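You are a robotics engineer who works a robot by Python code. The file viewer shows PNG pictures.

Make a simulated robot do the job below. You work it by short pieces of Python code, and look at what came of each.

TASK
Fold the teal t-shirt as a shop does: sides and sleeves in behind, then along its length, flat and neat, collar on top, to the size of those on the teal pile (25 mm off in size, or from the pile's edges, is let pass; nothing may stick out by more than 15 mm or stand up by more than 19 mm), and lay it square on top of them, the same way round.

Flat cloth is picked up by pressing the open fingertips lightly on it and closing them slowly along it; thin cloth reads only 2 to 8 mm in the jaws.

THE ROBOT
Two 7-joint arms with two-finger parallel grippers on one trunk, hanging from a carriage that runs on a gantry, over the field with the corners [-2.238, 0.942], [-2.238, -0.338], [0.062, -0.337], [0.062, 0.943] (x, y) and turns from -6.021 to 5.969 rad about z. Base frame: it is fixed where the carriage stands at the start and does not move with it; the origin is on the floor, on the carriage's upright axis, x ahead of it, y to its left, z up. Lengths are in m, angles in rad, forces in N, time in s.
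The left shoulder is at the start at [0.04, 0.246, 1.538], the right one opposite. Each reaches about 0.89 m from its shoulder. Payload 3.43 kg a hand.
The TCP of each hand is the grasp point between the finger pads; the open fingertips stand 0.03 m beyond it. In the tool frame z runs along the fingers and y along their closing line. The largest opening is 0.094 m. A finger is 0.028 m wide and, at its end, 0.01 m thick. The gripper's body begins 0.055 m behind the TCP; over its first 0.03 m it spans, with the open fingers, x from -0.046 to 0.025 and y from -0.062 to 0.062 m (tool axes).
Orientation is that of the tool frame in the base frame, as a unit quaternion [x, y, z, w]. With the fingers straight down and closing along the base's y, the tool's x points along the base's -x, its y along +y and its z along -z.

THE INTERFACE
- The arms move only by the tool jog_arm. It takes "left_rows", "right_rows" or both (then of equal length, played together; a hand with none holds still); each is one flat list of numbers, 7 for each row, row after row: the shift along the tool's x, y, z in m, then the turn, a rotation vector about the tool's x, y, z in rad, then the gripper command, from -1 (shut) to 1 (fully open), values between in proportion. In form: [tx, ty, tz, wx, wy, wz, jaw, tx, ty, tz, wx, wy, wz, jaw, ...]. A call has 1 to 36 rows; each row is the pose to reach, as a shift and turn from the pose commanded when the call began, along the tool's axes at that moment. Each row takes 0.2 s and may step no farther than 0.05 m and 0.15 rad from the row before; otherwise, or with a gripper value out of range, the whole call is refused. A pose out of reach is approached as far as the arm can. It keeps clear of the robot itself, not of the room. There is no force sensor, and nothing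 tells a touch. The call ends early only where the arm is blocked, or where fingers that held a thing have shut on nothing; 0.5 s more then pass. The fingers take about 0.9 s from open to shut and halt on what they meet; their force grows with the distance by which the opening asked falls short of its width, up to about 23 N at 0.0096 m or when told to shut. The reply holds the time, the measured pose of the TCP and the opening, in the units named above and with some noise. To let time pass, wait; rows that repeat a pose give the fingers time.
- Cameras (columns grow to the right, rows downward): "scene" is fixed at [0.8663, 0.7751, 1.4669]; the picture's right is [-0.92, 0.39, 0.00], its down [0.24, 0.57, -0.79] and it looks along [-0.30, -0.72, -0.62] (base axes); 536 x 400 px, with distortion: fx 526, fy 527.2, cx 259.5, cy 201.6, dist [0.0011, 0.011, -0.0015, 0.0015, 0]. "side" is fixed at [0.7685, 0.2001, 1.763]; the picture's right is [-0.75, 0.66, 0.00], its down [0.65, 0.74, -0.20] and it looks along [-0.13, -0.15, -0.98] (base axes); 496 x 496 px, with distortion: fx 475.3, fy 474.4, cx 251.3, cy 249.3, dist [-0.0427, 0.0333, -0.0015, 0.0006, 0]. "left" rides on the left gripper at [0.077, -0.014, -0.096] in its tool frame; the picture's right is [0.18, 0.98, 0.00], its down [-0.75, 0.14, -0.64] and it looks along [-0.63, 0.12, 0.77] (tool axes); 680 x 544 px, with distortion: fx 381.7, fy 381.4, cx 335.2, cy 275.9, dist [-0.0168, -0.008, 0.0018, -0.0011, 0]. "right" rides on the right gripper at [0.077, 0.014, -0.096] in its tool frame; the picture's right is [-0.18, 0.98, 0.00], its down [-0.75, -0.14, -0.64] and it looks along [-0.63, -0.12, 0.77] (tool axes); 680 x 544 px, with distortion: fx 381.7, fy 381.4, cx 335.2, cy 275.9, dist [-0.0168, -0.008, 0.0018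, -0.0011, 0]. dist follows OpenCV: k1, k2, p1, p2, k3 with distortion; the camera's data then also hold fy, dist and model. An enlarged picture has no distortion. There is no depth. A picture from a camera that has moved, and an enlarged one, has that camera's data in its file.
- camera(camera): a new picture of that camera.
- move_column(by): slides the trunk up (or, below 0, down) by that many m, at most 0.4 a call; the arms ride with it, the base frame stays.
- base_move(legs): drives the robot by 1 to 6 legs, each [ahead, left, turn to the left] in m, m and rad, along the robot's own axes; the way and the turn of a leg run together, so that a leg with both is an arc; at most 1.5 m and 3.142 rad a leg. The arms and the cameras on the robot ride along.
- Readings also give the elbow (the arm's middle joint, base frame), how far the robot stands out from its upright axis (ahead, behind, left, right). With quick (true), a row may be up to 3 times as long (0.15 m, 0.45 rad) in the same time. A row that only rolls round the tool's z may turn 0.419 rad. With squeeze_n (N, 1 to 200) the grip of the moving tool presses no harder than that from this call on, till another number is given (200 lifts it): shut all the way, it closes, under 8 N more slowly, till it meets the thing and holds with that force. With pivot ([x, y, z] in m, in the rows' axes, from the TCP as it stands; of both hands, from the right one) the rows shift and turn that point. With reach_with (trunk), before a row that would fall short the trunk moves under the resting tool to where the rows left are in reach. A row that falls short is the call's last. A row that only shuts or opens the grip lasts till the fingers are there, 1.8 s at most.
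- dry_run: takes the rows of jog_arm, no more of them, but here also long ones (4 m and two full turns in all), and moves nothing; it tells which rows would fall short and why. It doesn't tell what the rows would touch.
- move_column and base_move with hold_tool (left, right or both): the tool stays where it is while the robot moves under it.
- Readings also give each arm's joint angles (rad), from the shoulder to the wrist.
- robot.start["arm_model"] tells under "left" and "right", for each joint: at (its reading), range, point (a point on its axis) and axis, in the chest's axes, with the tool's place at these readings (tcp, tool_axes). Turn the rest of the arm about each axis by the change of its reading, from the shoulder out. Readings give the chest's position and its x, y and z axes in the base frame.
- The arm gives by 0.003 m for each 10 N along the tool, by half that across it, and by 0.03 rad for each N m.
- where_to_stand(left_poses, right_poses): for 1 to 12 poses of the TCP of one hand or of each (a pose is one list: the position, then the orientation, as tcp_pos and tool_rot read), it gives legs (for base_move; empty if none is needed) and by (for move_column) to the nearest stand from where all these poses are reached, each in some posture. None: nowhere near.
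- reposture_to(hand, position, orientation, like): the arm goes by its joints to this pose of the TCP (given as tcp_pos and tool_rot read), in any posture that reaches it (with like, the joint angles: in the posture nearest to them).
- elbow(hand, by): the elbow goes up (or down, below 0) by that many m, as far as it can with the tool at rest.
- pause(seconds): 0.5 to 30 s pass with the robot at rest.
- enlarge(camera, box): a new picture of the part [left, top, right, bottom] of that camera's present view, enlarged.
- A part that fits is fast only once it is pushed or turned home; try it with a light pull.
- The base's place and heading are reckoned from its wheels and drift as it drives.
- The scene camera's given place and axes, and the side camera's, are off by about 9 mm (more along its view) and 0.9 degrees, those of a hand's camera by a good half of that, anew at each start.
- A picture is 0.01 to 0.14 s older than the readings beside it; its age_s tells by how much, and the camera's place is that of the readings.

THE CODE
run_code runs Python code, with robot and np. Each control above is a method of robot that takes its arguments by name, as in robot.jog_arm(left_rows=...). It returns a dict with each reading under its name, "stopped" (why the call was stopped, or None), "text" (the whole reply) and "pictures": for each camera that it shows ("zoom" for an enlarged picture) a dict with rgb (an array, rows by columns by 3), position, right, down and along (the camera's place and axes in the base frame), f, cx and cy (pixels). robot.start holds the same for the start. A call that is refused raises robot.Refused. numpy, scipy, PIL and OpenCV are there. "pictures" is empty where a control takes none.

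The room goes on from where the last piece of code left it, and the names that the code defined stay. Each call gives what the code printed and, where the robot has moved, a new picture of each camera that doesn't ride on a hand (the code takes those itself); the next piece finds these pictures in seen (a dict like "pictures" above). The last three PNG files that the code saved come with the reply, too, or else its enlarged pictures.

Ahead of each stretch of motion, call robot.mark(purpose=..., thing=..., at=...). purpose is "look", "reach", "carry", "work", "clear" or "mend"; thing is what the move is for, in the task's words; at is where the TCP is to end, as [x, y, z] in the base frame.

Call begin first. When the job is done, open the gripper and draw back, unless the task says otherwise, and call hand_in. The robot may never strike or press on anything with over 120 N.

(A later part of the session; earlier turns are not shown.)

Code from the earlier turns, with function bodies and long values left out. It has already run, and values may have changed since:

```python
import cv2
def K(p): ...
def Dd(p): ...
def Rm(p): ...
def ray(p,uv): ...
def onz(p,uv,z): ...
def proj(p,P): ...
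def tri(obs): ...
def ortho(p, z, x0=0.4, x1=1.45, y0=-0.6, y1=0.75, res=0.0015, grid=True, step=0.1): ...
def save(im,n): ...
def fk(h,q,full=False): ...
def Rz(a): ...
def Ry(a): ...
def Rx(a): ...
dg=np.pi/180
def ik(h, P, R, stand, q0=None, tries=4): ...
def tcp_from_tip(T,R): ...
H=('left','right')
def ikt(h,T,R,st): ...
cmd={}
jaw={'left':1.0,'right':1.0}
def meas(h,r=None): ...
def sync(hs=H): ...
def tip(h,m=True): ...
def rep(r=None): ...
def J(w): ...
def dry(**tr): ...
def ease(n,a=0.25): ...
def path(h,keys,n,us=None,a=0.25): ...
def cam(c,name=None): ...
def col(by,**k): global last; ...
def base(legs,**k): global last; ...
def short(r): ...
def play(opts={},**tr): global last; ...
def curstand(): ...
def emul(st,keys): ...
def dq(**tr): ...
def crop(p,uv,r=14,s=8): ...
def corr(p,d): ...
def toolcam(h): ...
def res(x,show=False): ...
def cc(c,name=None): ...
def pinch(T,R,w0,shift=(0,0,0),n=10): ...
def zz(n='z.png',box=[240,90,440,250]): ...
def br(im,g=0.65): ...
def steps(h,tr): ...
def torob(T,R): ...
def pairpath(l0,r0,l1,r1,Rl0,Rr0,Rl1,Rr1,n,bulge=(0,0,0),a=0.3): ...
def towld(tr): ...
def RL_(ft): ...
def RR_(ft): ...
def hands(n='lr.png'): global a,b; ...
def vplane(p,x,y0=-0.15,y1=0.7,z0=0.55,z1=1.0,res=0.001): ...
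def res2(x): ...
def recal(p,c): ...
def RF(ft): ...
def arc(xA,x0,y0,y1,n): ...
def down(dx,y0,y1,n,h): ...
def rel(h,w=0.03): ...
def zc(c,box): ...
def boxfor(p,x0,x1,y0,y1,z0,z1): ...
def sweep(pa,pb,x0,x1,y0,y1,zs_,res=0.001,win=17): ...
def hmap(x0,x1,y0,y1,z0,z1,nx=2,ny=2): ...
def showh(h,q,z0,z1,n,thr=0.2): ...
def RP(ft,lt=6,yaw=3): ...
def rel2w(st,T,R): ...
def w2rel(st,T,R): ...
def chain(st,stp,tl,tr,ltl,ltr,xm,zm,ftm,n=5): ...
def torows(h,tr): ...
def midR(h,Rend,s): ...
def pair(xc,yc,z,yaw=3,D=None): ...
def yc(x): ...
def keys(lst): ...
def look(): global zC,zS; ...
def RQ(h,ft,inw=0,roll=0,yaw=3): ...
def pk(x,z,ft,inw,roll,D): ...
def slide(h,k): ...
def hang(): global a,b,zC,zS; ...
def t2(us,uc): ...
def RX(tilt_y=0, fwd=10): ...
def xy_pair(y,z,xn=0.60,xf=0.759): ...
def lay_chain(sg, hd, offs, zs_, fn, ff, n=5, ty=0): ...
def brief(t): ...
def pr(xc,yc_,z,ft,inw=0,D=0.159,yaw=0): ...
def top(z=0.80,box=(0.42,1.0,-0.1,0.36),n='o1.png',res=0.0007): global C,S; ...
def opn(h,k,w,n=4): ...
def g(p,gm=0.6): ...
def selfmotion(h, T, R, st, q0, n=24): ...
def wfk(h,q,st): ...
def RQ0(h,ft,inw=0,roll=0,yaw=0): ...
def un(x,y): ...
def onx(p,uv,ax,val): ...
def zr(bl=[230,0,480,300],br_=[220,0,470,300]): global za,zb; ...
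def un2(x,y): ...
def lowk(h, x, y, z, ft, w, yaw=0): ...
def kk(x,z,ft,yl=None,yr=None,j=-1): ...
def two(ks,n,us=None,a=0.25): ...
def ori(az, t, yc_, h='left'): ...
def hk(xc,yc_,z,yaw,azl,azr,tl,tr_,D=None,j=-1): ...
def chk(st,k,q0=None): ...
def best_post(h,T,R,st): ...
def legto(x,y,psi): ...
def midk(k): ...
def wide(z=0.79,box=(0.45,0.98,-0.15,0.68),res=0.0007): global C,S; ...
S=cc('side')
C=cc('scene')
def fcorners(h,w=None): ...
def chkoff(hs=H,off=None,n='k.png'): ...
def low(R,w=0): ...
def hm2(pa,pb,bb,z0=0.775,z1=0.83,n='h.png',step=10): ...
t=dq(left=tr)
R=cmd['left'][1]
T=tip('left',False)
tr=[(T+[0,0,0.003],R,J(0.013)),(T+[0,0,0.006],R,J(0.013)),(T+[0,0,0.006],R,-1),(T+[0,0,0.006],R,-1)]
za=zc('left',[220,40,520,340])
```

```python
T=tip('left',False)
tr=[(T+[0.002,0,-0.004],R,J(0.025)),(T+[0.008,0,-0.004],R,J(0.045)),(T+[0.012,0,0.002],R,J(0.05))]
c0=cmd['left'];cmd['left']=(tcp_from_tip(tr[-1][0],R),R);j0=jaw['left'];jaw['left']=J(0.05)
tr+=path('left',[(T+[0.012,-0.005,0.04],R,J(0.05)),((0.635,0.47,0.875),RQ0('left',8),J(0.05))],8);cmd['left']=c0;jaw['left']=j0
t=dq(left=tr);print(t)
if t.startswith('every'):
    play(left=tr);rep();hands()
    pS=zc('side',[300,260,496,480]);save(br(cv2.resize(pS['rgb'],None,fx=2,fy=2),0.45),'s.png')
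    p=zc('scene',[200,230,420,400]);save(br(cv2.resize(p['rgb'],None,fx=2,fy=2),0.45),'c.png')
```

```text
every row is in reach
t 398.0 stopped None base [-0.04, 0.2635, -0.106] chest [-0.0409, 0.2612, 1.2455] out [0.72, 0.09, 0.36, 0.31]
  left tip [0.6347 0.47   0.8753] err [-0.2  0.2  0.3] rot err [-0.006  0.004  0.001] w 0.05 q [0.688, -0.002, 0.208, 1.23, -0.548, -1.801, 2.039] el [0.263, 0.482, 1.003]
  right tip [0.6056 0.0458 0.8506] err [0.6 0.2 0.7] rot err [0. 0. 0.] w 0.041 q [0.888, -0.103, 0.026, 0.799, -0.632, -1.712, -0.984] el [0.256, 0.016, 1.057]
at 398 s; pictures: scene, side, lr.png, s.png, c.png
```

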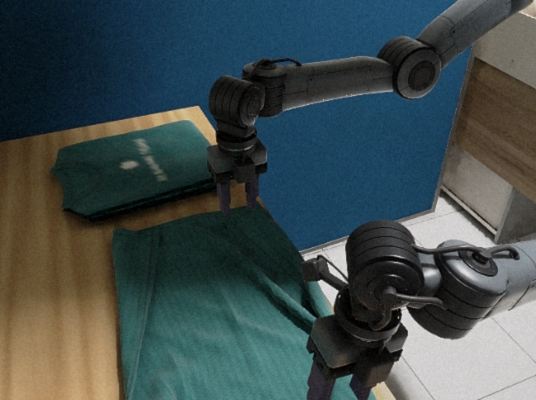

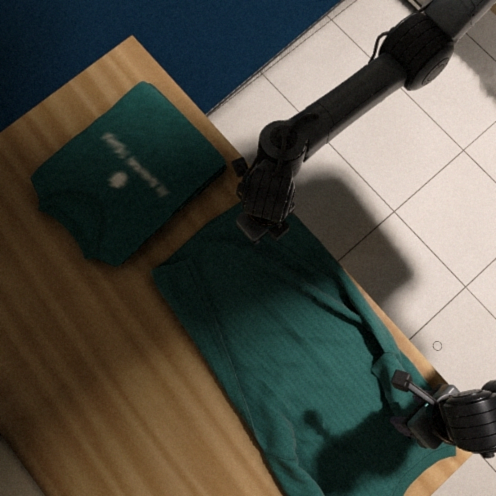

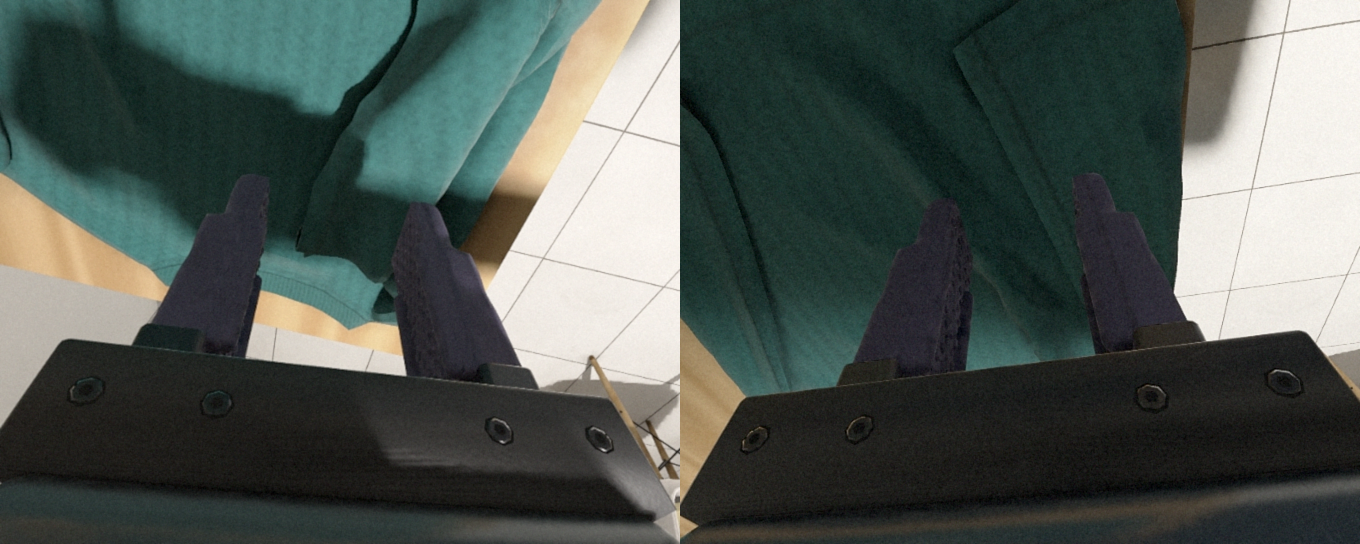

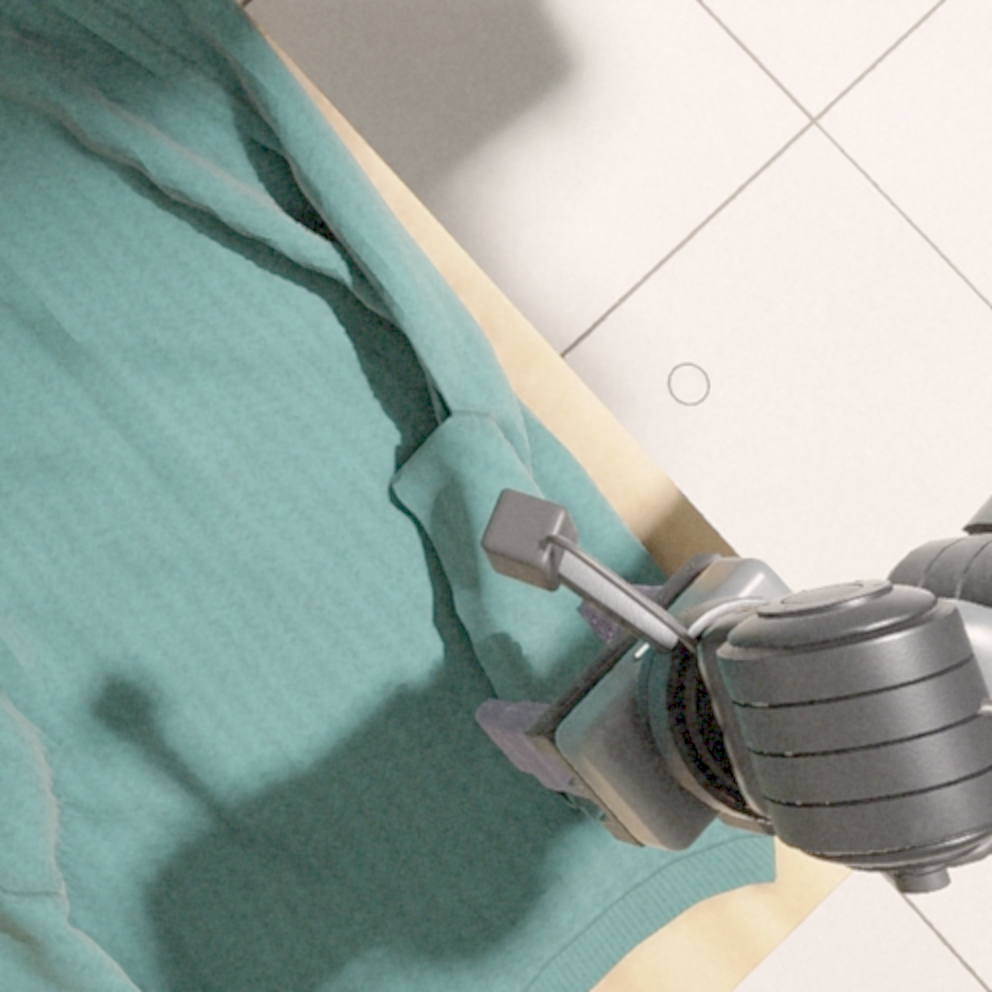

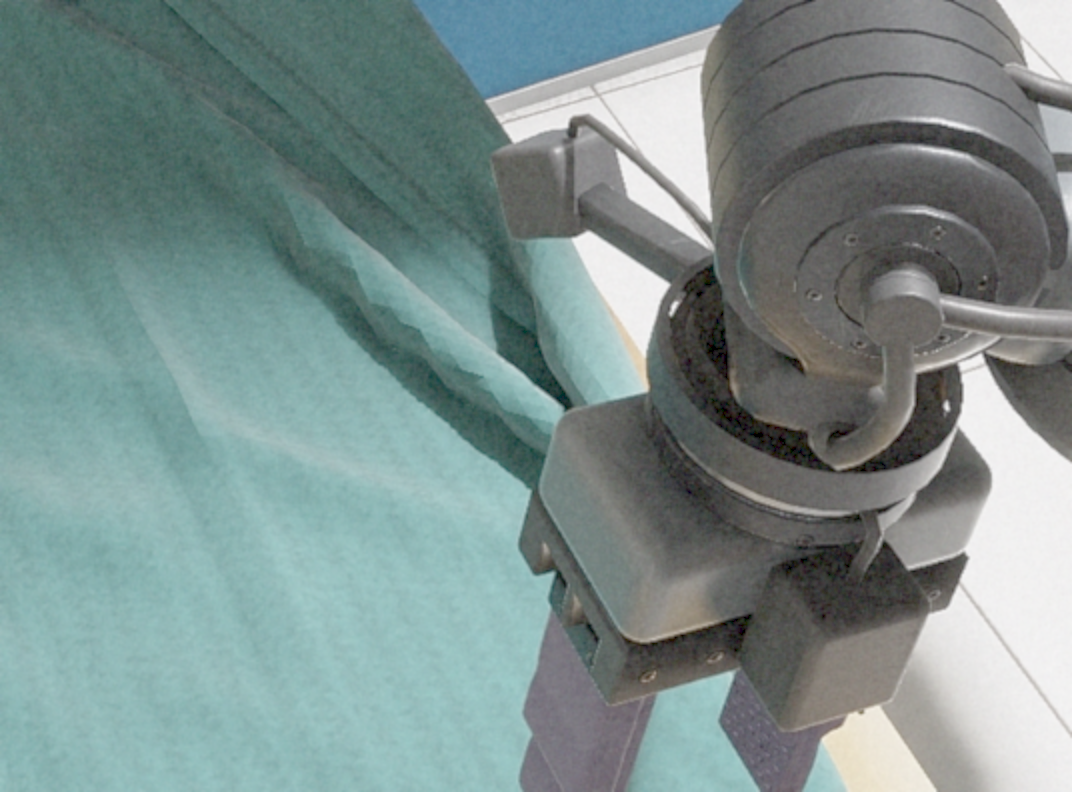

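```python
bb=(0.53,0.69,0.35,0.58)
za=zc('left',[240,0,620,300]);pS=zc('side',boxfor(S,*bb,0.78,0.81))
save(np.hstack([br(ortho(za,0.797,*bb,0.0003,step=0.02),0.45),br(ortho(pS,0.797,*bb,0.0003,step=0.02),0.45)]),'o1.png')
h,q=hm2(za,pS,(0.55,0.68,0.40,0.50),0.778,0.825)
save(cv2.resize(g(za,0.45),None,fx=1.5,fy=1.5),'z.png')
```

```text
y:  495  485  475  465  455  445  435  425  415  405
0.677    3    6    9    5    6    5    5    5  nan  nan
0.671    3    4    7    3    6    5    5    5    5  nan
0.665   45    3    4    1    6    5    5    5    5  nan
0.659   45   44    2   -1    8    6    5    5    5  nan
0.653  nan  nan   28    3    7    8    5    5    5  nan
0.647  nan   31   29   28    8    9    9    6  nan  nan
0.641   31   31   29   29   25   13   12   10   11  nan
0.635   18   28   31   32   27   21   14   12   12   13
0.629   17   25   32   36   34   24   17   11   11   12
0.623   17   24   31   37   36   29   25   11   10   11
0.617   17   23   31   41   41   25   29   20   12   14
0.611   18   24   31   45   45   20   21   30   37   23
0.605   18   24   30   43  nan  nan   15   25   37   32
0.599   18   22   26  nan  nan  nan  nan   19   32   35
0.593   20   21  nan  nan  nan  nan  nan   13   24   42
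0.587   35  nan  nan  nan  nan  nan  nan   19   37   45
0.581   35  nan  nan  nan  nan  nan   19   28   38   45
0.575   30  nan  nan  nan  nan  nan   16   28   34   38
0.569  nan   12   16   17  nan   11   13   24   28   31
0.563   -1    7    7   14   16   11   12   20   22   24
0.557   -1    6    6   10   15   16   18   19   19   18
0.551   -1    6    6   10   14   16   19   19   18   18
at 398 s; pictures: o1.png, z.png
```

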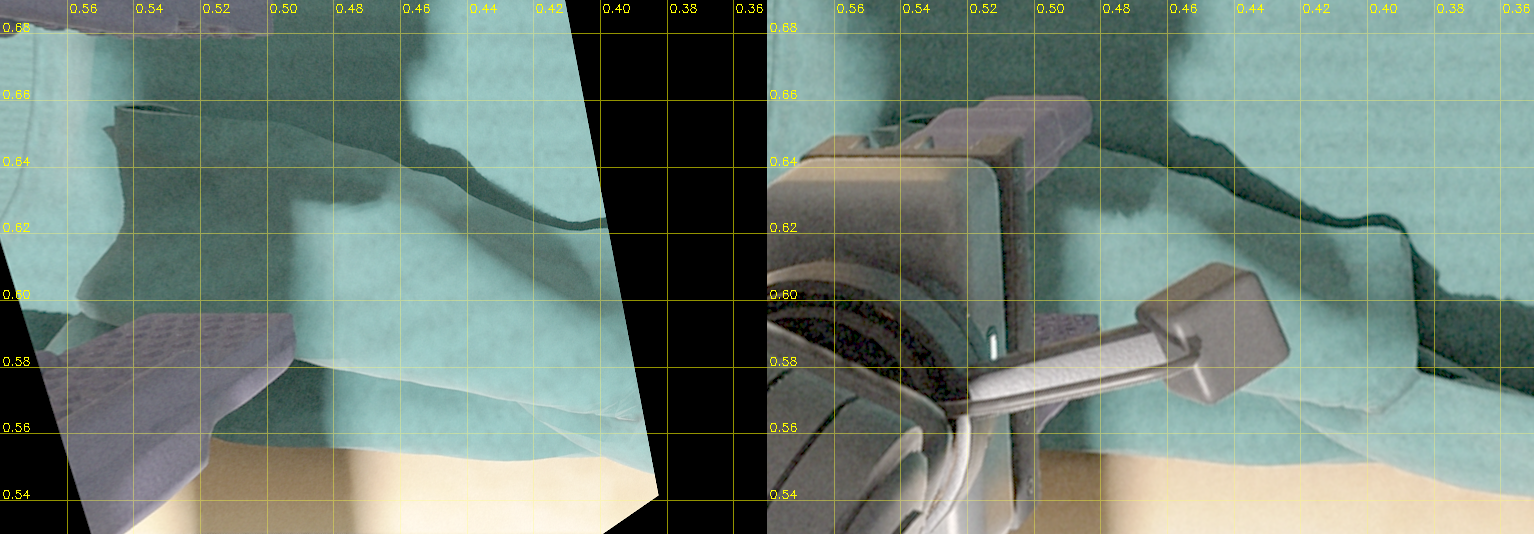

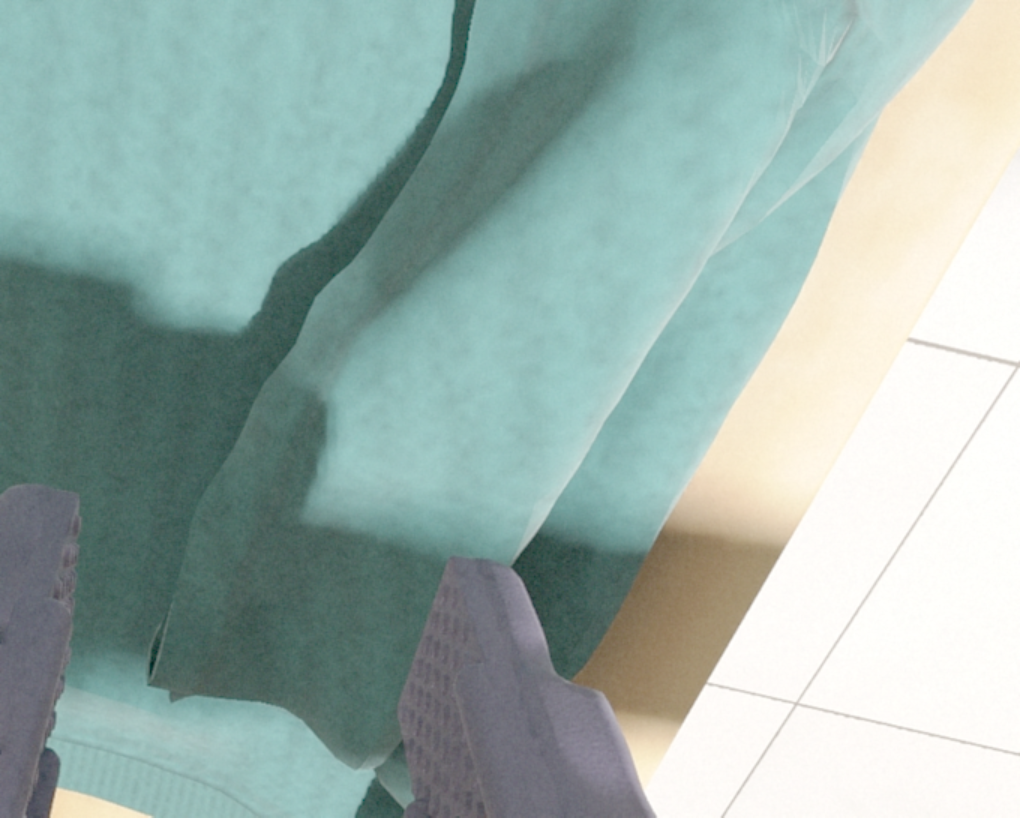

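```python
zb=zc('right',[170,0,520,300])
bb=(0.51,0.69,-0.06,0.14)
pC=zc('scene',boxfor(C,*bb,0.78,0.80))
save(np.hstack([br(ortho(zb,0.787,*bb,0.0003,step=0.02),0.4),br(ortho(pC,0.787,*bb,0.0003,step=0.02),0.4)]),'o1.png')
h,q=hm2(zb,pC,(0.55,0.68,0.0,0.10),0.778,0.805)
```

```text
y:   95   85   75   65   55   45   35   25   15    5
0.677  nan  nan    4    4   18   19    6   10   10   10
0.671  nan    4   13   18   19   19   19   11   10    9
0.665  nan  nan   21   20   19   19   18   12   11    8
0.659  nan  nan   20  nan   19   18   17   13   11    6
0.653    2  nan  nan   17   18   18   17    6    6    6
0.647   18   17   19   17   18   18    7    6    6    6
0.641   18    0   19   19   18    7    6    6    6    6
0.635   18   -1    0   19    8    7    5    5    6    8
0.629   -1    0    0   -1    8    6    5    6    8   10
0.623    0    1   -1    8   26    5    5    6    9   10
0.617  nan   18   18    7    6    6    6    7    9   11
0.611   16    5    5    6    6    6    7    9   10   11
0.605    6    6    6    6    7    8    9    9   10   11
0.599    6    7    7    8    8    8    9    9   10   11
0.593    7    8    8    8    8    8    9    9   10   10
0.587    8    8    8    8    8    8    9    9    9   10
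0.581    9    9    9    9    8    8    9    9    9    9
0.575   13   10   10    9    9    9    9    9    9    9
0.569   13   11   10   10    9    9    9    9   10   10
0.563   13  nan   10   10   10    9    9   10   11   11
0.557  nan    9    9   10   11   10   10   10   12   12
0.551  nan    9    9   10   12   11   10   11   12   13
at 398 s; pictures: o1.png
```

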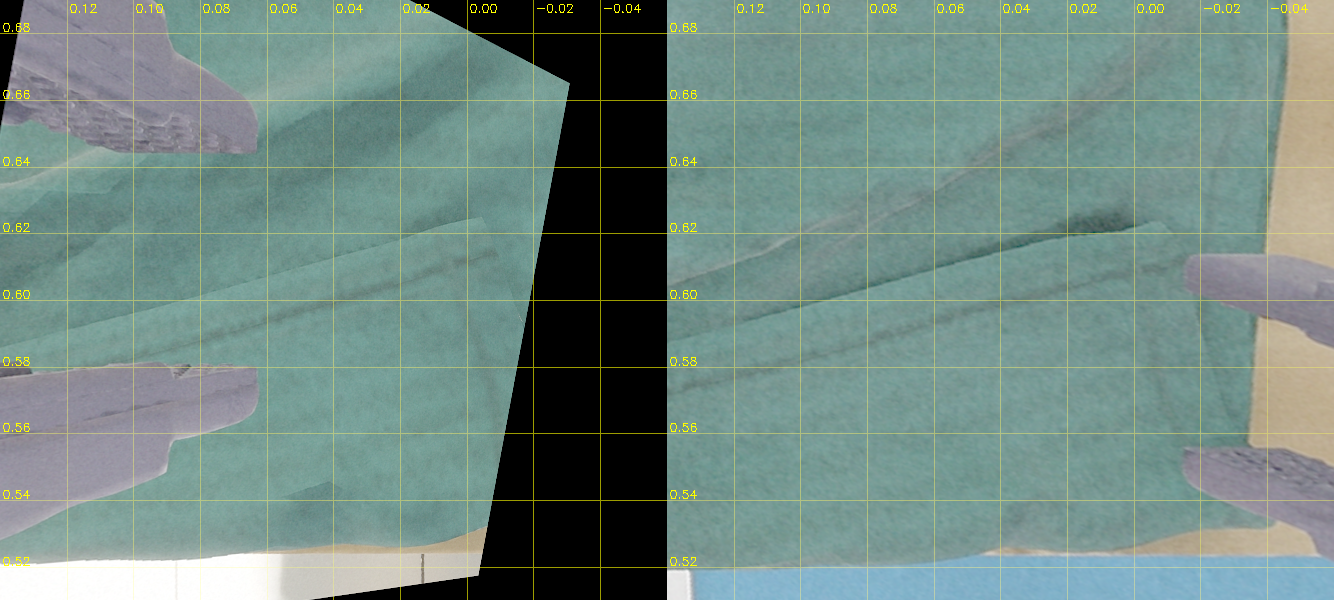

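```python
def edgepinch(h,edge,nrm_deg,z,w0,gap=0.006,R=None,n_app=9,n=10,frac=1.0,rise=0.0015,above=0.03):
    # edge: xy of the cloth edge; nrm points from the cloth out over the edge; the finger on the cloth stays still
    d=np.array([np.cos(nrm_deg*dg),np.sin(nrm_deg*dg),0])
    T=np.array([edge[0],edge[1],z])+d*(gap-w0/2)
    tr=path(h,[(T+[0,0,above],R,J(w0)),(T,R,J(w0))],n_app)
    return tr+pinch(T,R,w0,-d*(w0/2-0.002)*frac+[0,0,rise],n)[1:]
tr={'left':edgepinch('left',(0.632,0.404),0,0.7868,0.038,0.009,RQ0('left',0),above=0.045),
    'right':edgepinch('right',(0.6205,0.010),15,0.7856,0.036,0.006,RQ0('right',0,0,0,15))}
print([steps(h,tr[h]) for h in H]);t=dq(**tr);print(t)
if t.startswith('every'):
    robot.mark(purpose='mend',thing='near sleeve and side of the teal t-shirt',at=[0.605,0.404,0.818])
    play(**tr);rep();hands();zz(box=[220,60,480,300])
```

```text
[(np.float64(0.0211), 0.031), (np.float64(0.0134), 0.059)]
every row is in reach
t 402.6 stopped None base [-0.04, 0.2635, -0.106] chest [-0.0405, 0.2612, 1.2455] out [0.71, 0.09, 0.3, 0.3]
  left tip [0.6061 0.4043 0.7892] err [1.1 0.4 0.9] rot err [-0.003  0.     0.003] w 0.004 q [0.656, -0.033, 0.052, 1.035, -0.429, -1.702, 2.086] el [0.254, 0.467, 0.996]
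  right tip [0.5942 0.0029 0.7874] err [0.6 0.1 0.3] rot err [ 0.    -0.003 -0.004] w 0.0043 q [0.871, 0.005, -0.035, 0.668, -0.731, -1.525, -1.185] el [0.25, -0.018, 1.051]
at 403 s; pictures: scene, side, lr.png, z.png
```

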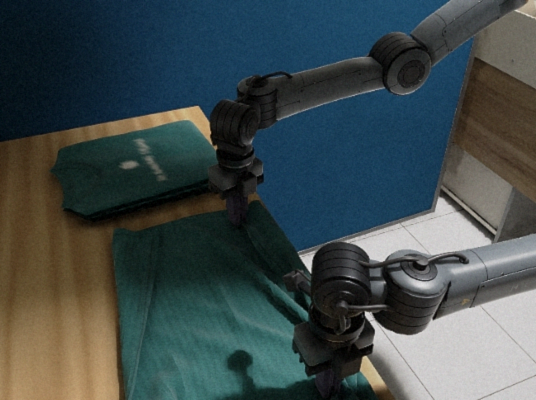

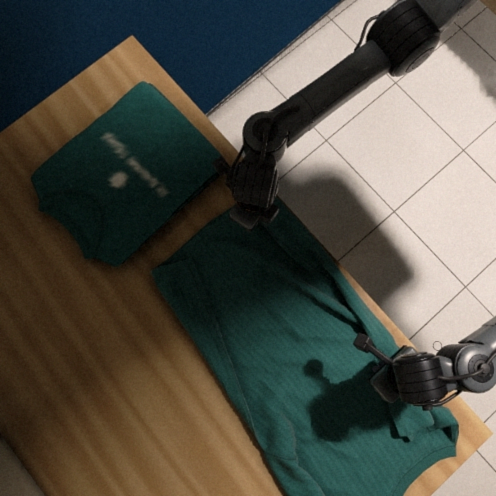

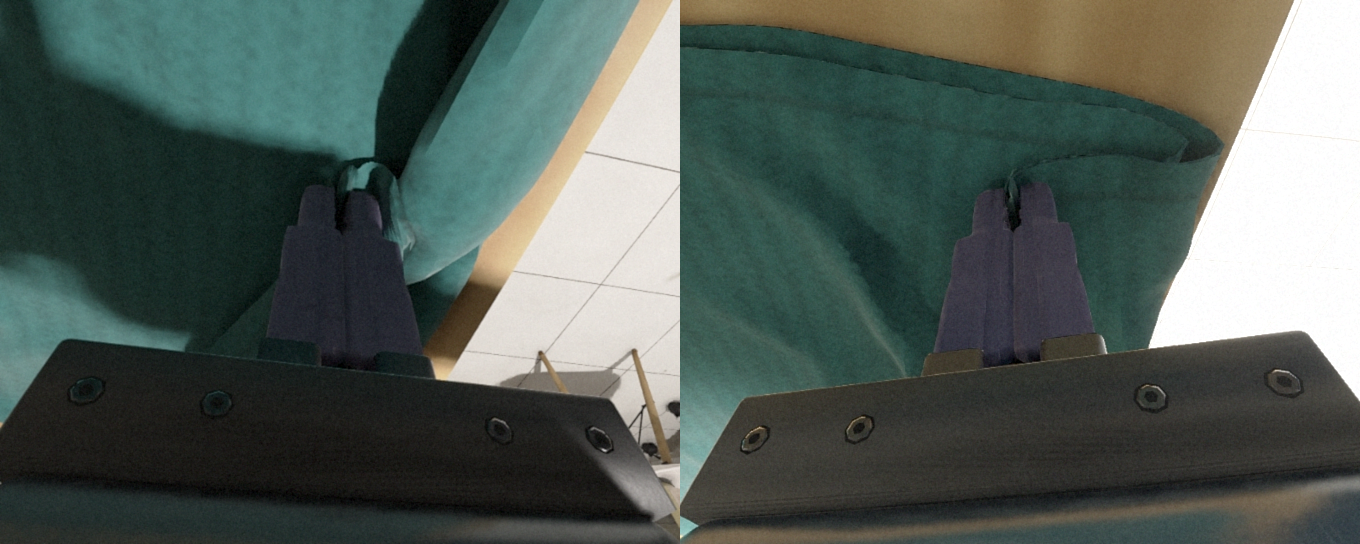

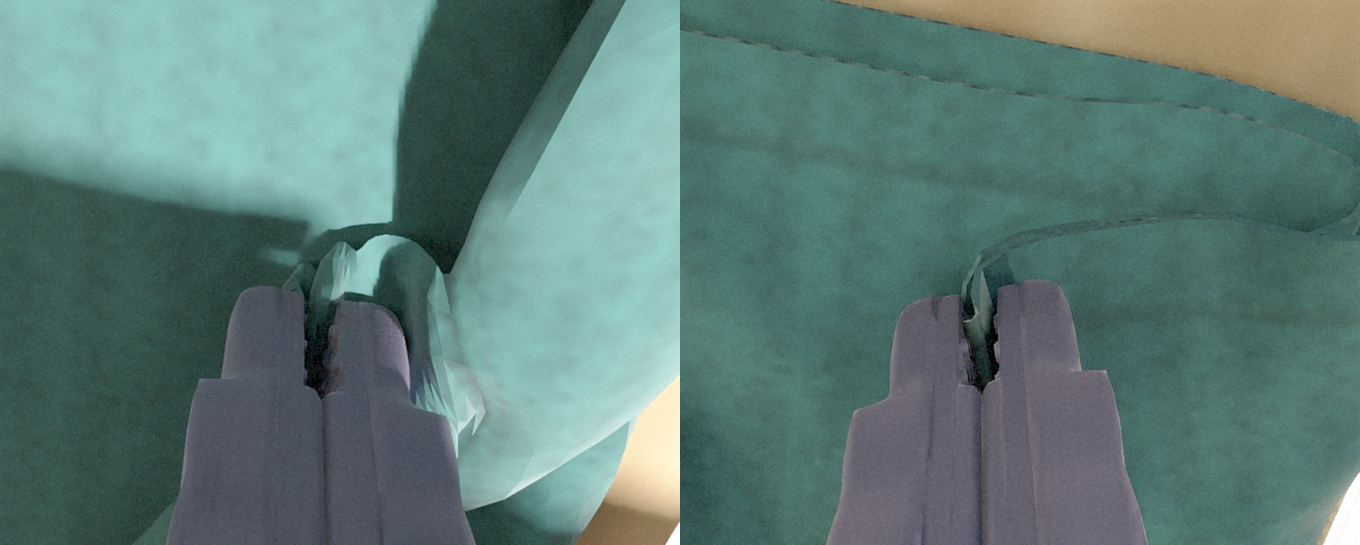

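```python
TL=tip('left',False);TR=tip('right',False)
tr={'left':path('left',[((0.607,0.402,0.835),RQ0('left',3),-1),((0.635,0.393,0.862),RQ0('left',8),-1),((0.675,0.385,0.835),RQ0('left',9),-1),((0.688,0.380,0.802),RQ0('left',9),-1)],14,us=[0.27,0.52,0.8,1]),
    'right':path('right',[((0.585,-0.005,0.818),RQ0('right',2,0,0,10),-1),((0.59,-0.016,0.835),RQ0('right',4,0,0,5),-1),((0.610,-0.021,0.818),RQ0('right',5,0,0,0),-1),((0.620,-0.022,0.797),RQ0('right',5,0,0,0),-1)],14,us=[0.27,0.52,0.8,1])}
print([steps(h,tr[h]) for h in H]);t=dq(**tr);print(t)
if t.startswith('every'):
    robot.mark(purpose='work',thing='near side and sleeve of the teal t-shirt',at=[0.683,0.38,0.832])
    play(opts={'squeeze_n':12},**tr);rep();hands();wide(box=(0.48,0.95,-0.12,0.68))
```

```text
[(np.float64(0.0172), 0.032), (np.float64(0.0104), 0.034)]
every row is in reach
t 405.8 stopped None base [-0.04, 0.2635, -0.106] chest [-0.0409, 0.2613, 1.2455] out [0.75, 0.09, 0.3, 0.32]
  left tip [0.6886 0.3803 0.8024] err [0.7 0.3 0.4] rot err [-0.002  0.003  0.006] w 0.0043 q [0.909, 0.0, -0.119, 0.642, -0.363, -1.384, 2.126] el [0.31, 0.468, 1.062]
  right tip [ 0.6204 -0.0221  0.7973] err [ 0.4 -0.1  0.3] rot err [-0.    -0.     0.001] w 0.0047 q [0.89, 0.038, -0.052, 0.665, -0.621, -1.442, -1.051] el [0.253, -0.029, 1.057]
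at 406 s; pictures: scene, side, lr.png, o1.png, c.png
```

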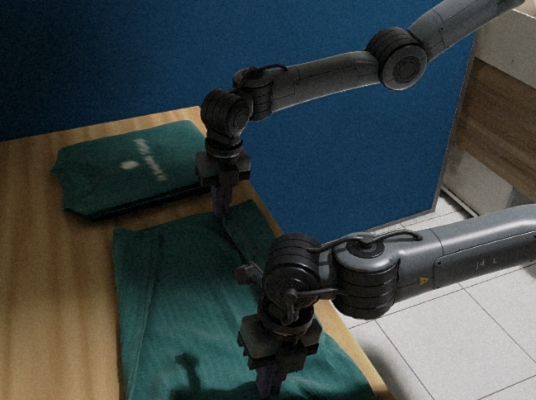

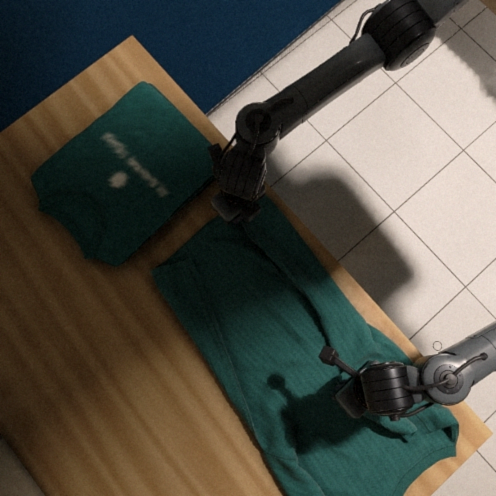

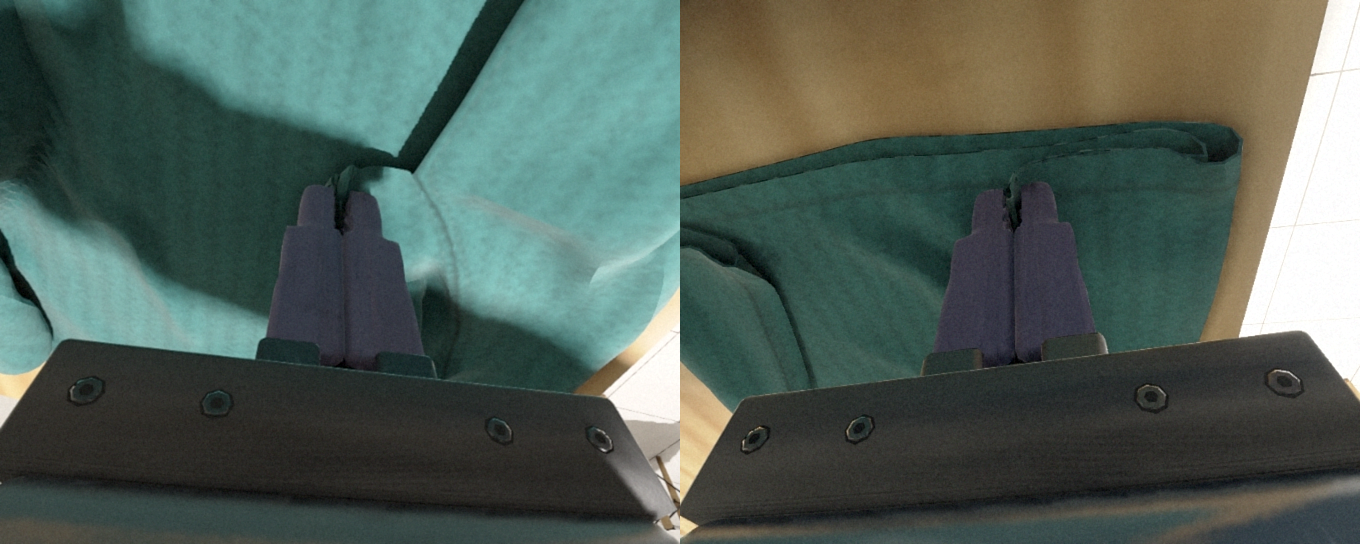

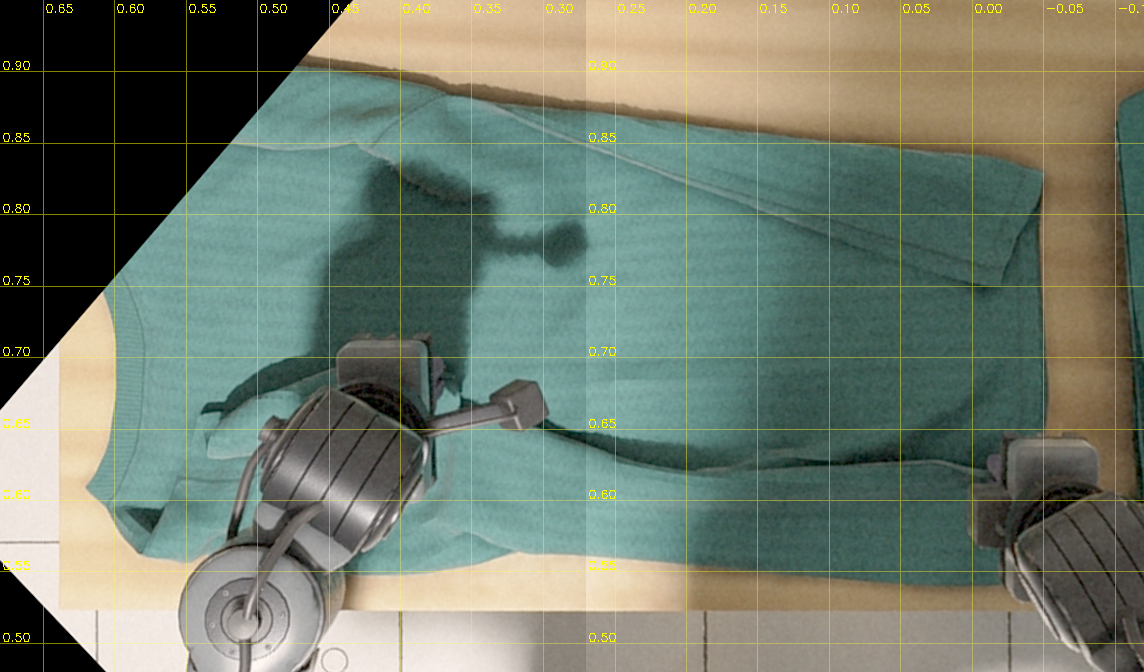

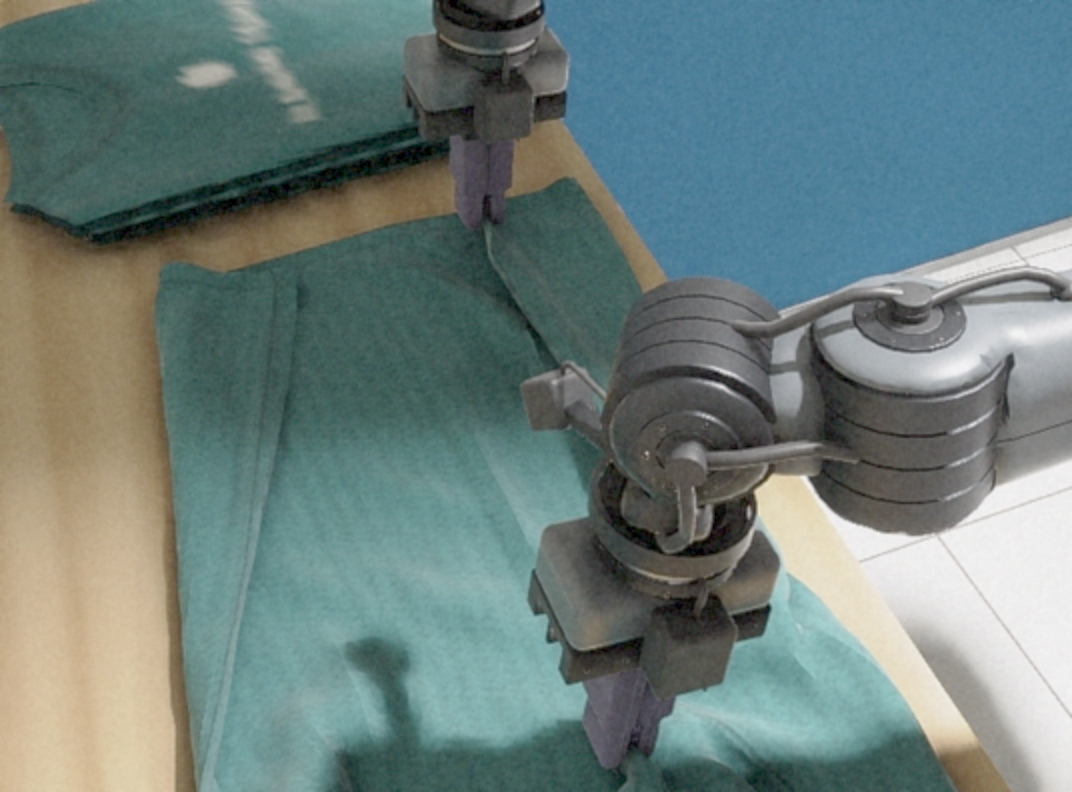

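```python
def release(h,nrm_deg,keys,n=9,w=0.036,dz=-0.004):
    # the finger on the cloth side stays, the other one moves out along nrm; then on to keys
    T=tip(h,False);R=cmd[h][1];d=np.array([np.cos(nrm_deg*dg),np.sin(nrm_deg*dg),0])
    rows=[(T+d*0.005+[0,0,dz],R,J(0.018)),(T+d*(w/2-0.002)+[0,0,dz],R,J(w)),(T+d*(w/2+0.002)+[0,0,dz+0.006],R,J(w))]
    c0,j0=cmd[h],jaw[h];cmd[h]=(tcp_from_tip(rows[-1][0],R),R);jaw[h]=J(w)
    rows+=path(h,[(T+d*(w/2+0.008)+[0,0,0.03],R,J(w))]+keys,n);cmd[h],jaw[h]=c0,j0
    return rows
tr=release('left',0,[((0.675,0.505,0.865),RQ0('left',6),J(0.04))],10)
t=dq(left=tr);print(t,steps('left',tr))
if t.startswith('every'):
    robot.mark(purpose='reach',thing='near sleeve of the teal t-shirt',at=[0.672,0.505,0.895])
    play(left=tr);rep();hands();wide(box=(0.48,0.95,-0.12,0.68))
```

```text
every row is in reach (np.float64(0.0303), 0.008)
t 408.8 stopped None base [-0.04, 0.2635, -0.106] chest [-0.0408, 0.2612, 1.2459] out [0.73, 0.09, 0.4, 0.32]
  left tip [0.6751 0.5056 0.8655] err [0.1 0.7 0.5] rot err [-0.003 -0.    -0.003] w 0.0392 q [0.859, 0.11, 0.187, 0.89, -0.62, -1.665, 2.08] el [0.303, 0.515, 1.049]
  right tip [ 0.6203 -0.0222  0.7974] err [ 0.3 -0.2  0.4] rot err [0.001 0.001 0.   ] w 0.0047 q [0.89, 0.038, -0.052, 0.665, -0.621, -1.442, -1.052] el [0.253, -0.029, 1.057]
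at 409 s; pictures: scene, side, lr.png, o1.png, c.png
```

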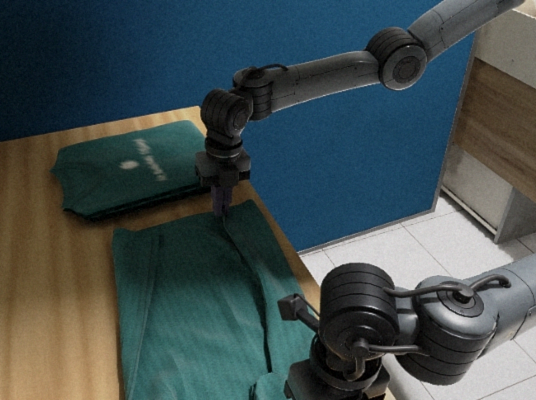

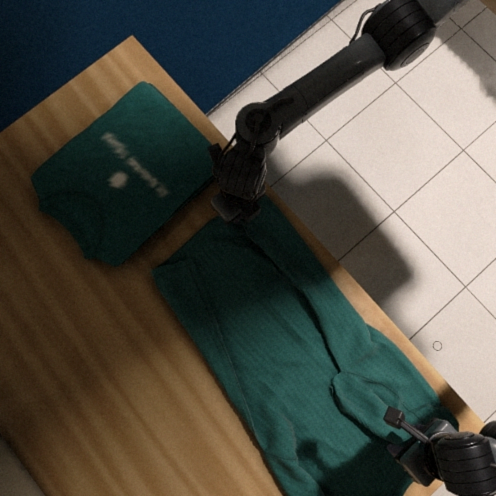

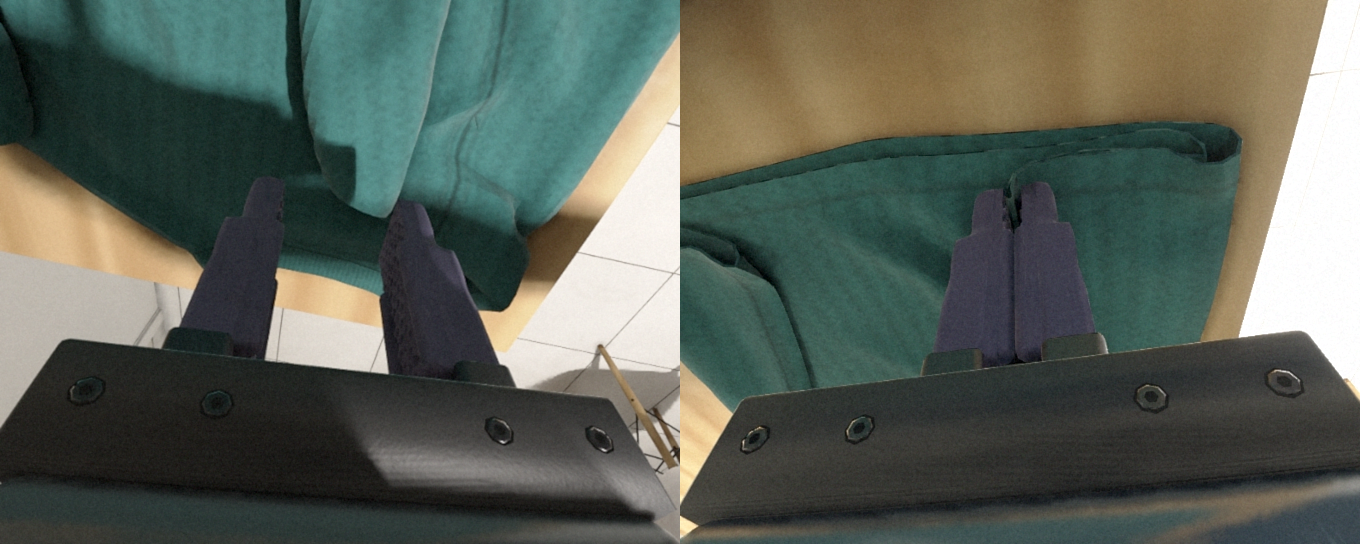

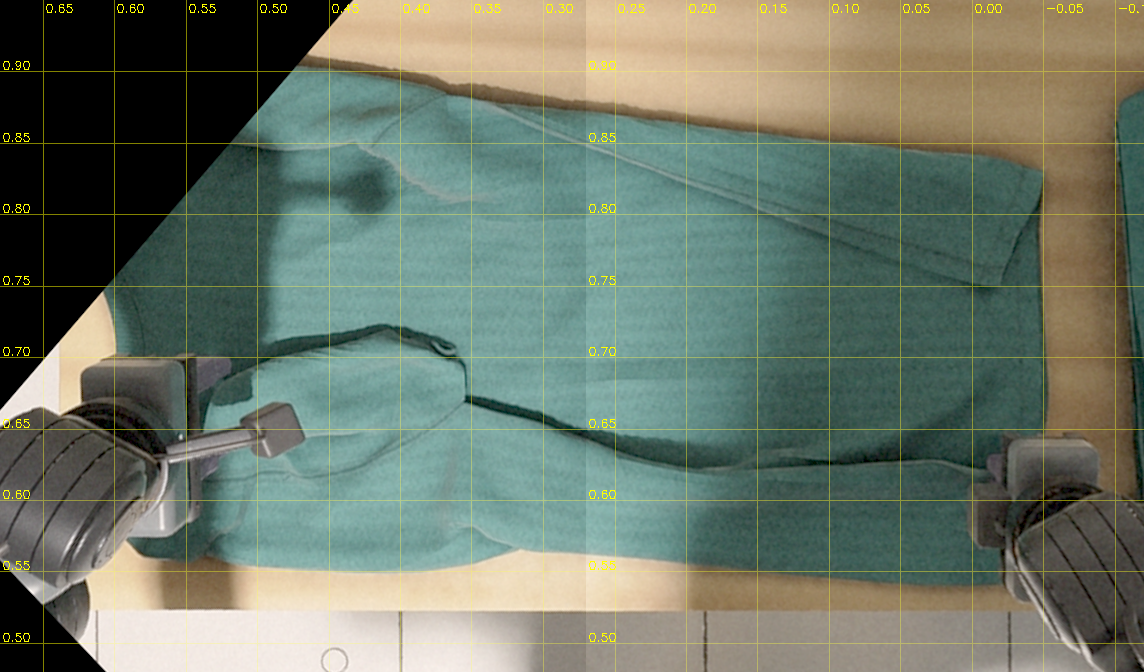

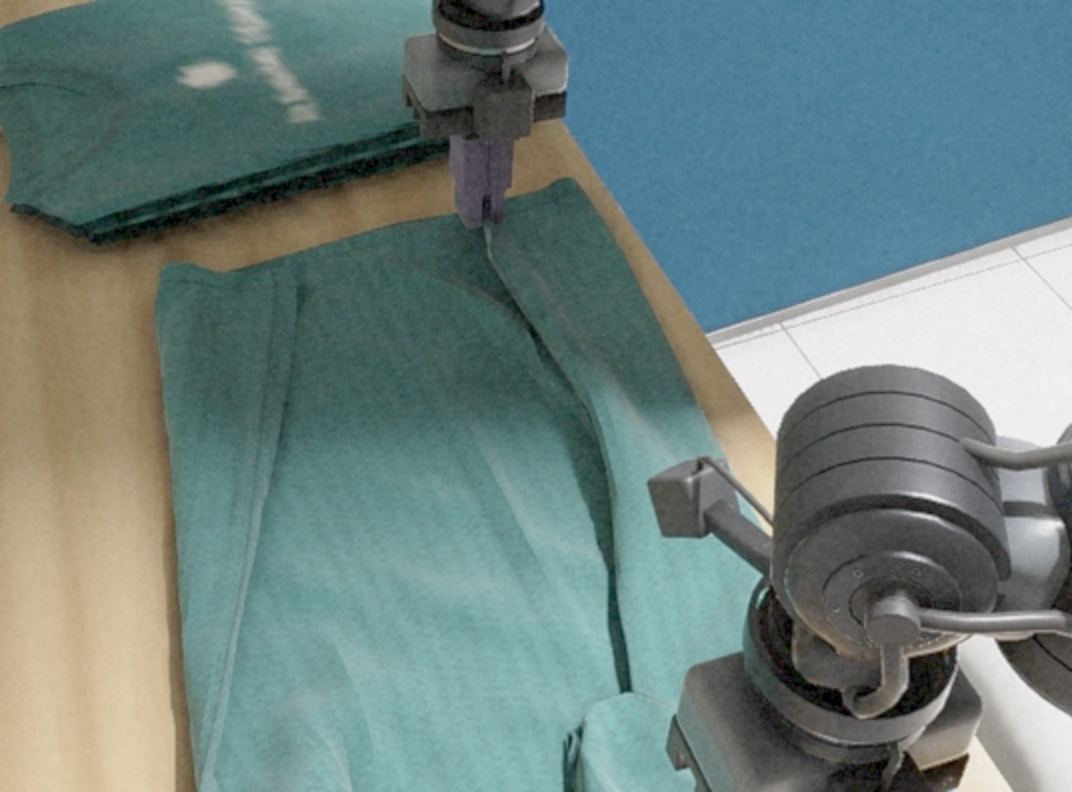

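```python
bb=(0.58,0.74,0.40,0.60)
za=zc('left',[240,0,560,300]);pS=zc('side',boxfor(S,*bb,0.78,0.81))
save(np.hstack([br(ortho(za,0.80,*bb,0.0003,step=0.02),0.45),br(ortho(pS,0.80,*bb,0.0003,step=0.02),0.45)]),'o1.png')
h,q=hm2(za,pS,(0.62,0.74,0.44,0.54),0.778,0.83)
za2=zc('left',[260,60,440,240]);save(cv2.resize(g(za2,0.45),None,fx=1.5,fy=1.5),'z.png')
pS2=zc('side',[320,355,420,455]);save(br(cv2.resize(pS2['rgb'],None,fx=2,fy=2),0.4),'s.png')
```

```text
y:  535  525  515  505  495  485  475  465  455  445
0.737    2    3    5    4    3   34   34    3  nan  nan
0.731    2    3    5    5    4   34   34    4  nan  nan
0.725   38    3    5    5    4    6    4    4    5  nan
0.719    3    4    5    3    3    5    5    5    7  nan
0.713    4    4    5    3    3    5    6    8   11   14
0.707    2    4    5    6    7   10   14   17   19   21
0.701    1    5  nan   22   23   24   24   23   24   23
0.695    0  nan   24   25   25   27   27   28   29  nan
0.689  nan  nan   24   25   27   31   32   32   33  nan
0.683  nan  nan   24   25   32   42   35   33   31   25
0.677   29   32   30   27   37   47   35   31   30   25
0.671   29   33   35   34   40   31   35   31   30   25
0.665   29   34   37   36   36   23   35   31   31   27
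0.659   30   35   39   34    0   18   31   30   -1   31
0.653   30   36  nan  nan   -1  nan  nan   -1   25   31
0.647   28  nan  nan  nan  nan  nan  nan    6   13   20
0.641  nan  nan  nan  nan  nan  nan   21    9   12   14
0.635  nan  nan   14   25   50    5   18   16   14   16
0.629  nan   -1   12   19   17   15   17   15   15   15
0.623  nan   -1    9   17   17   16   16   14   13   13
at 409 s; pictures: o1.png, z.png, s.png
```

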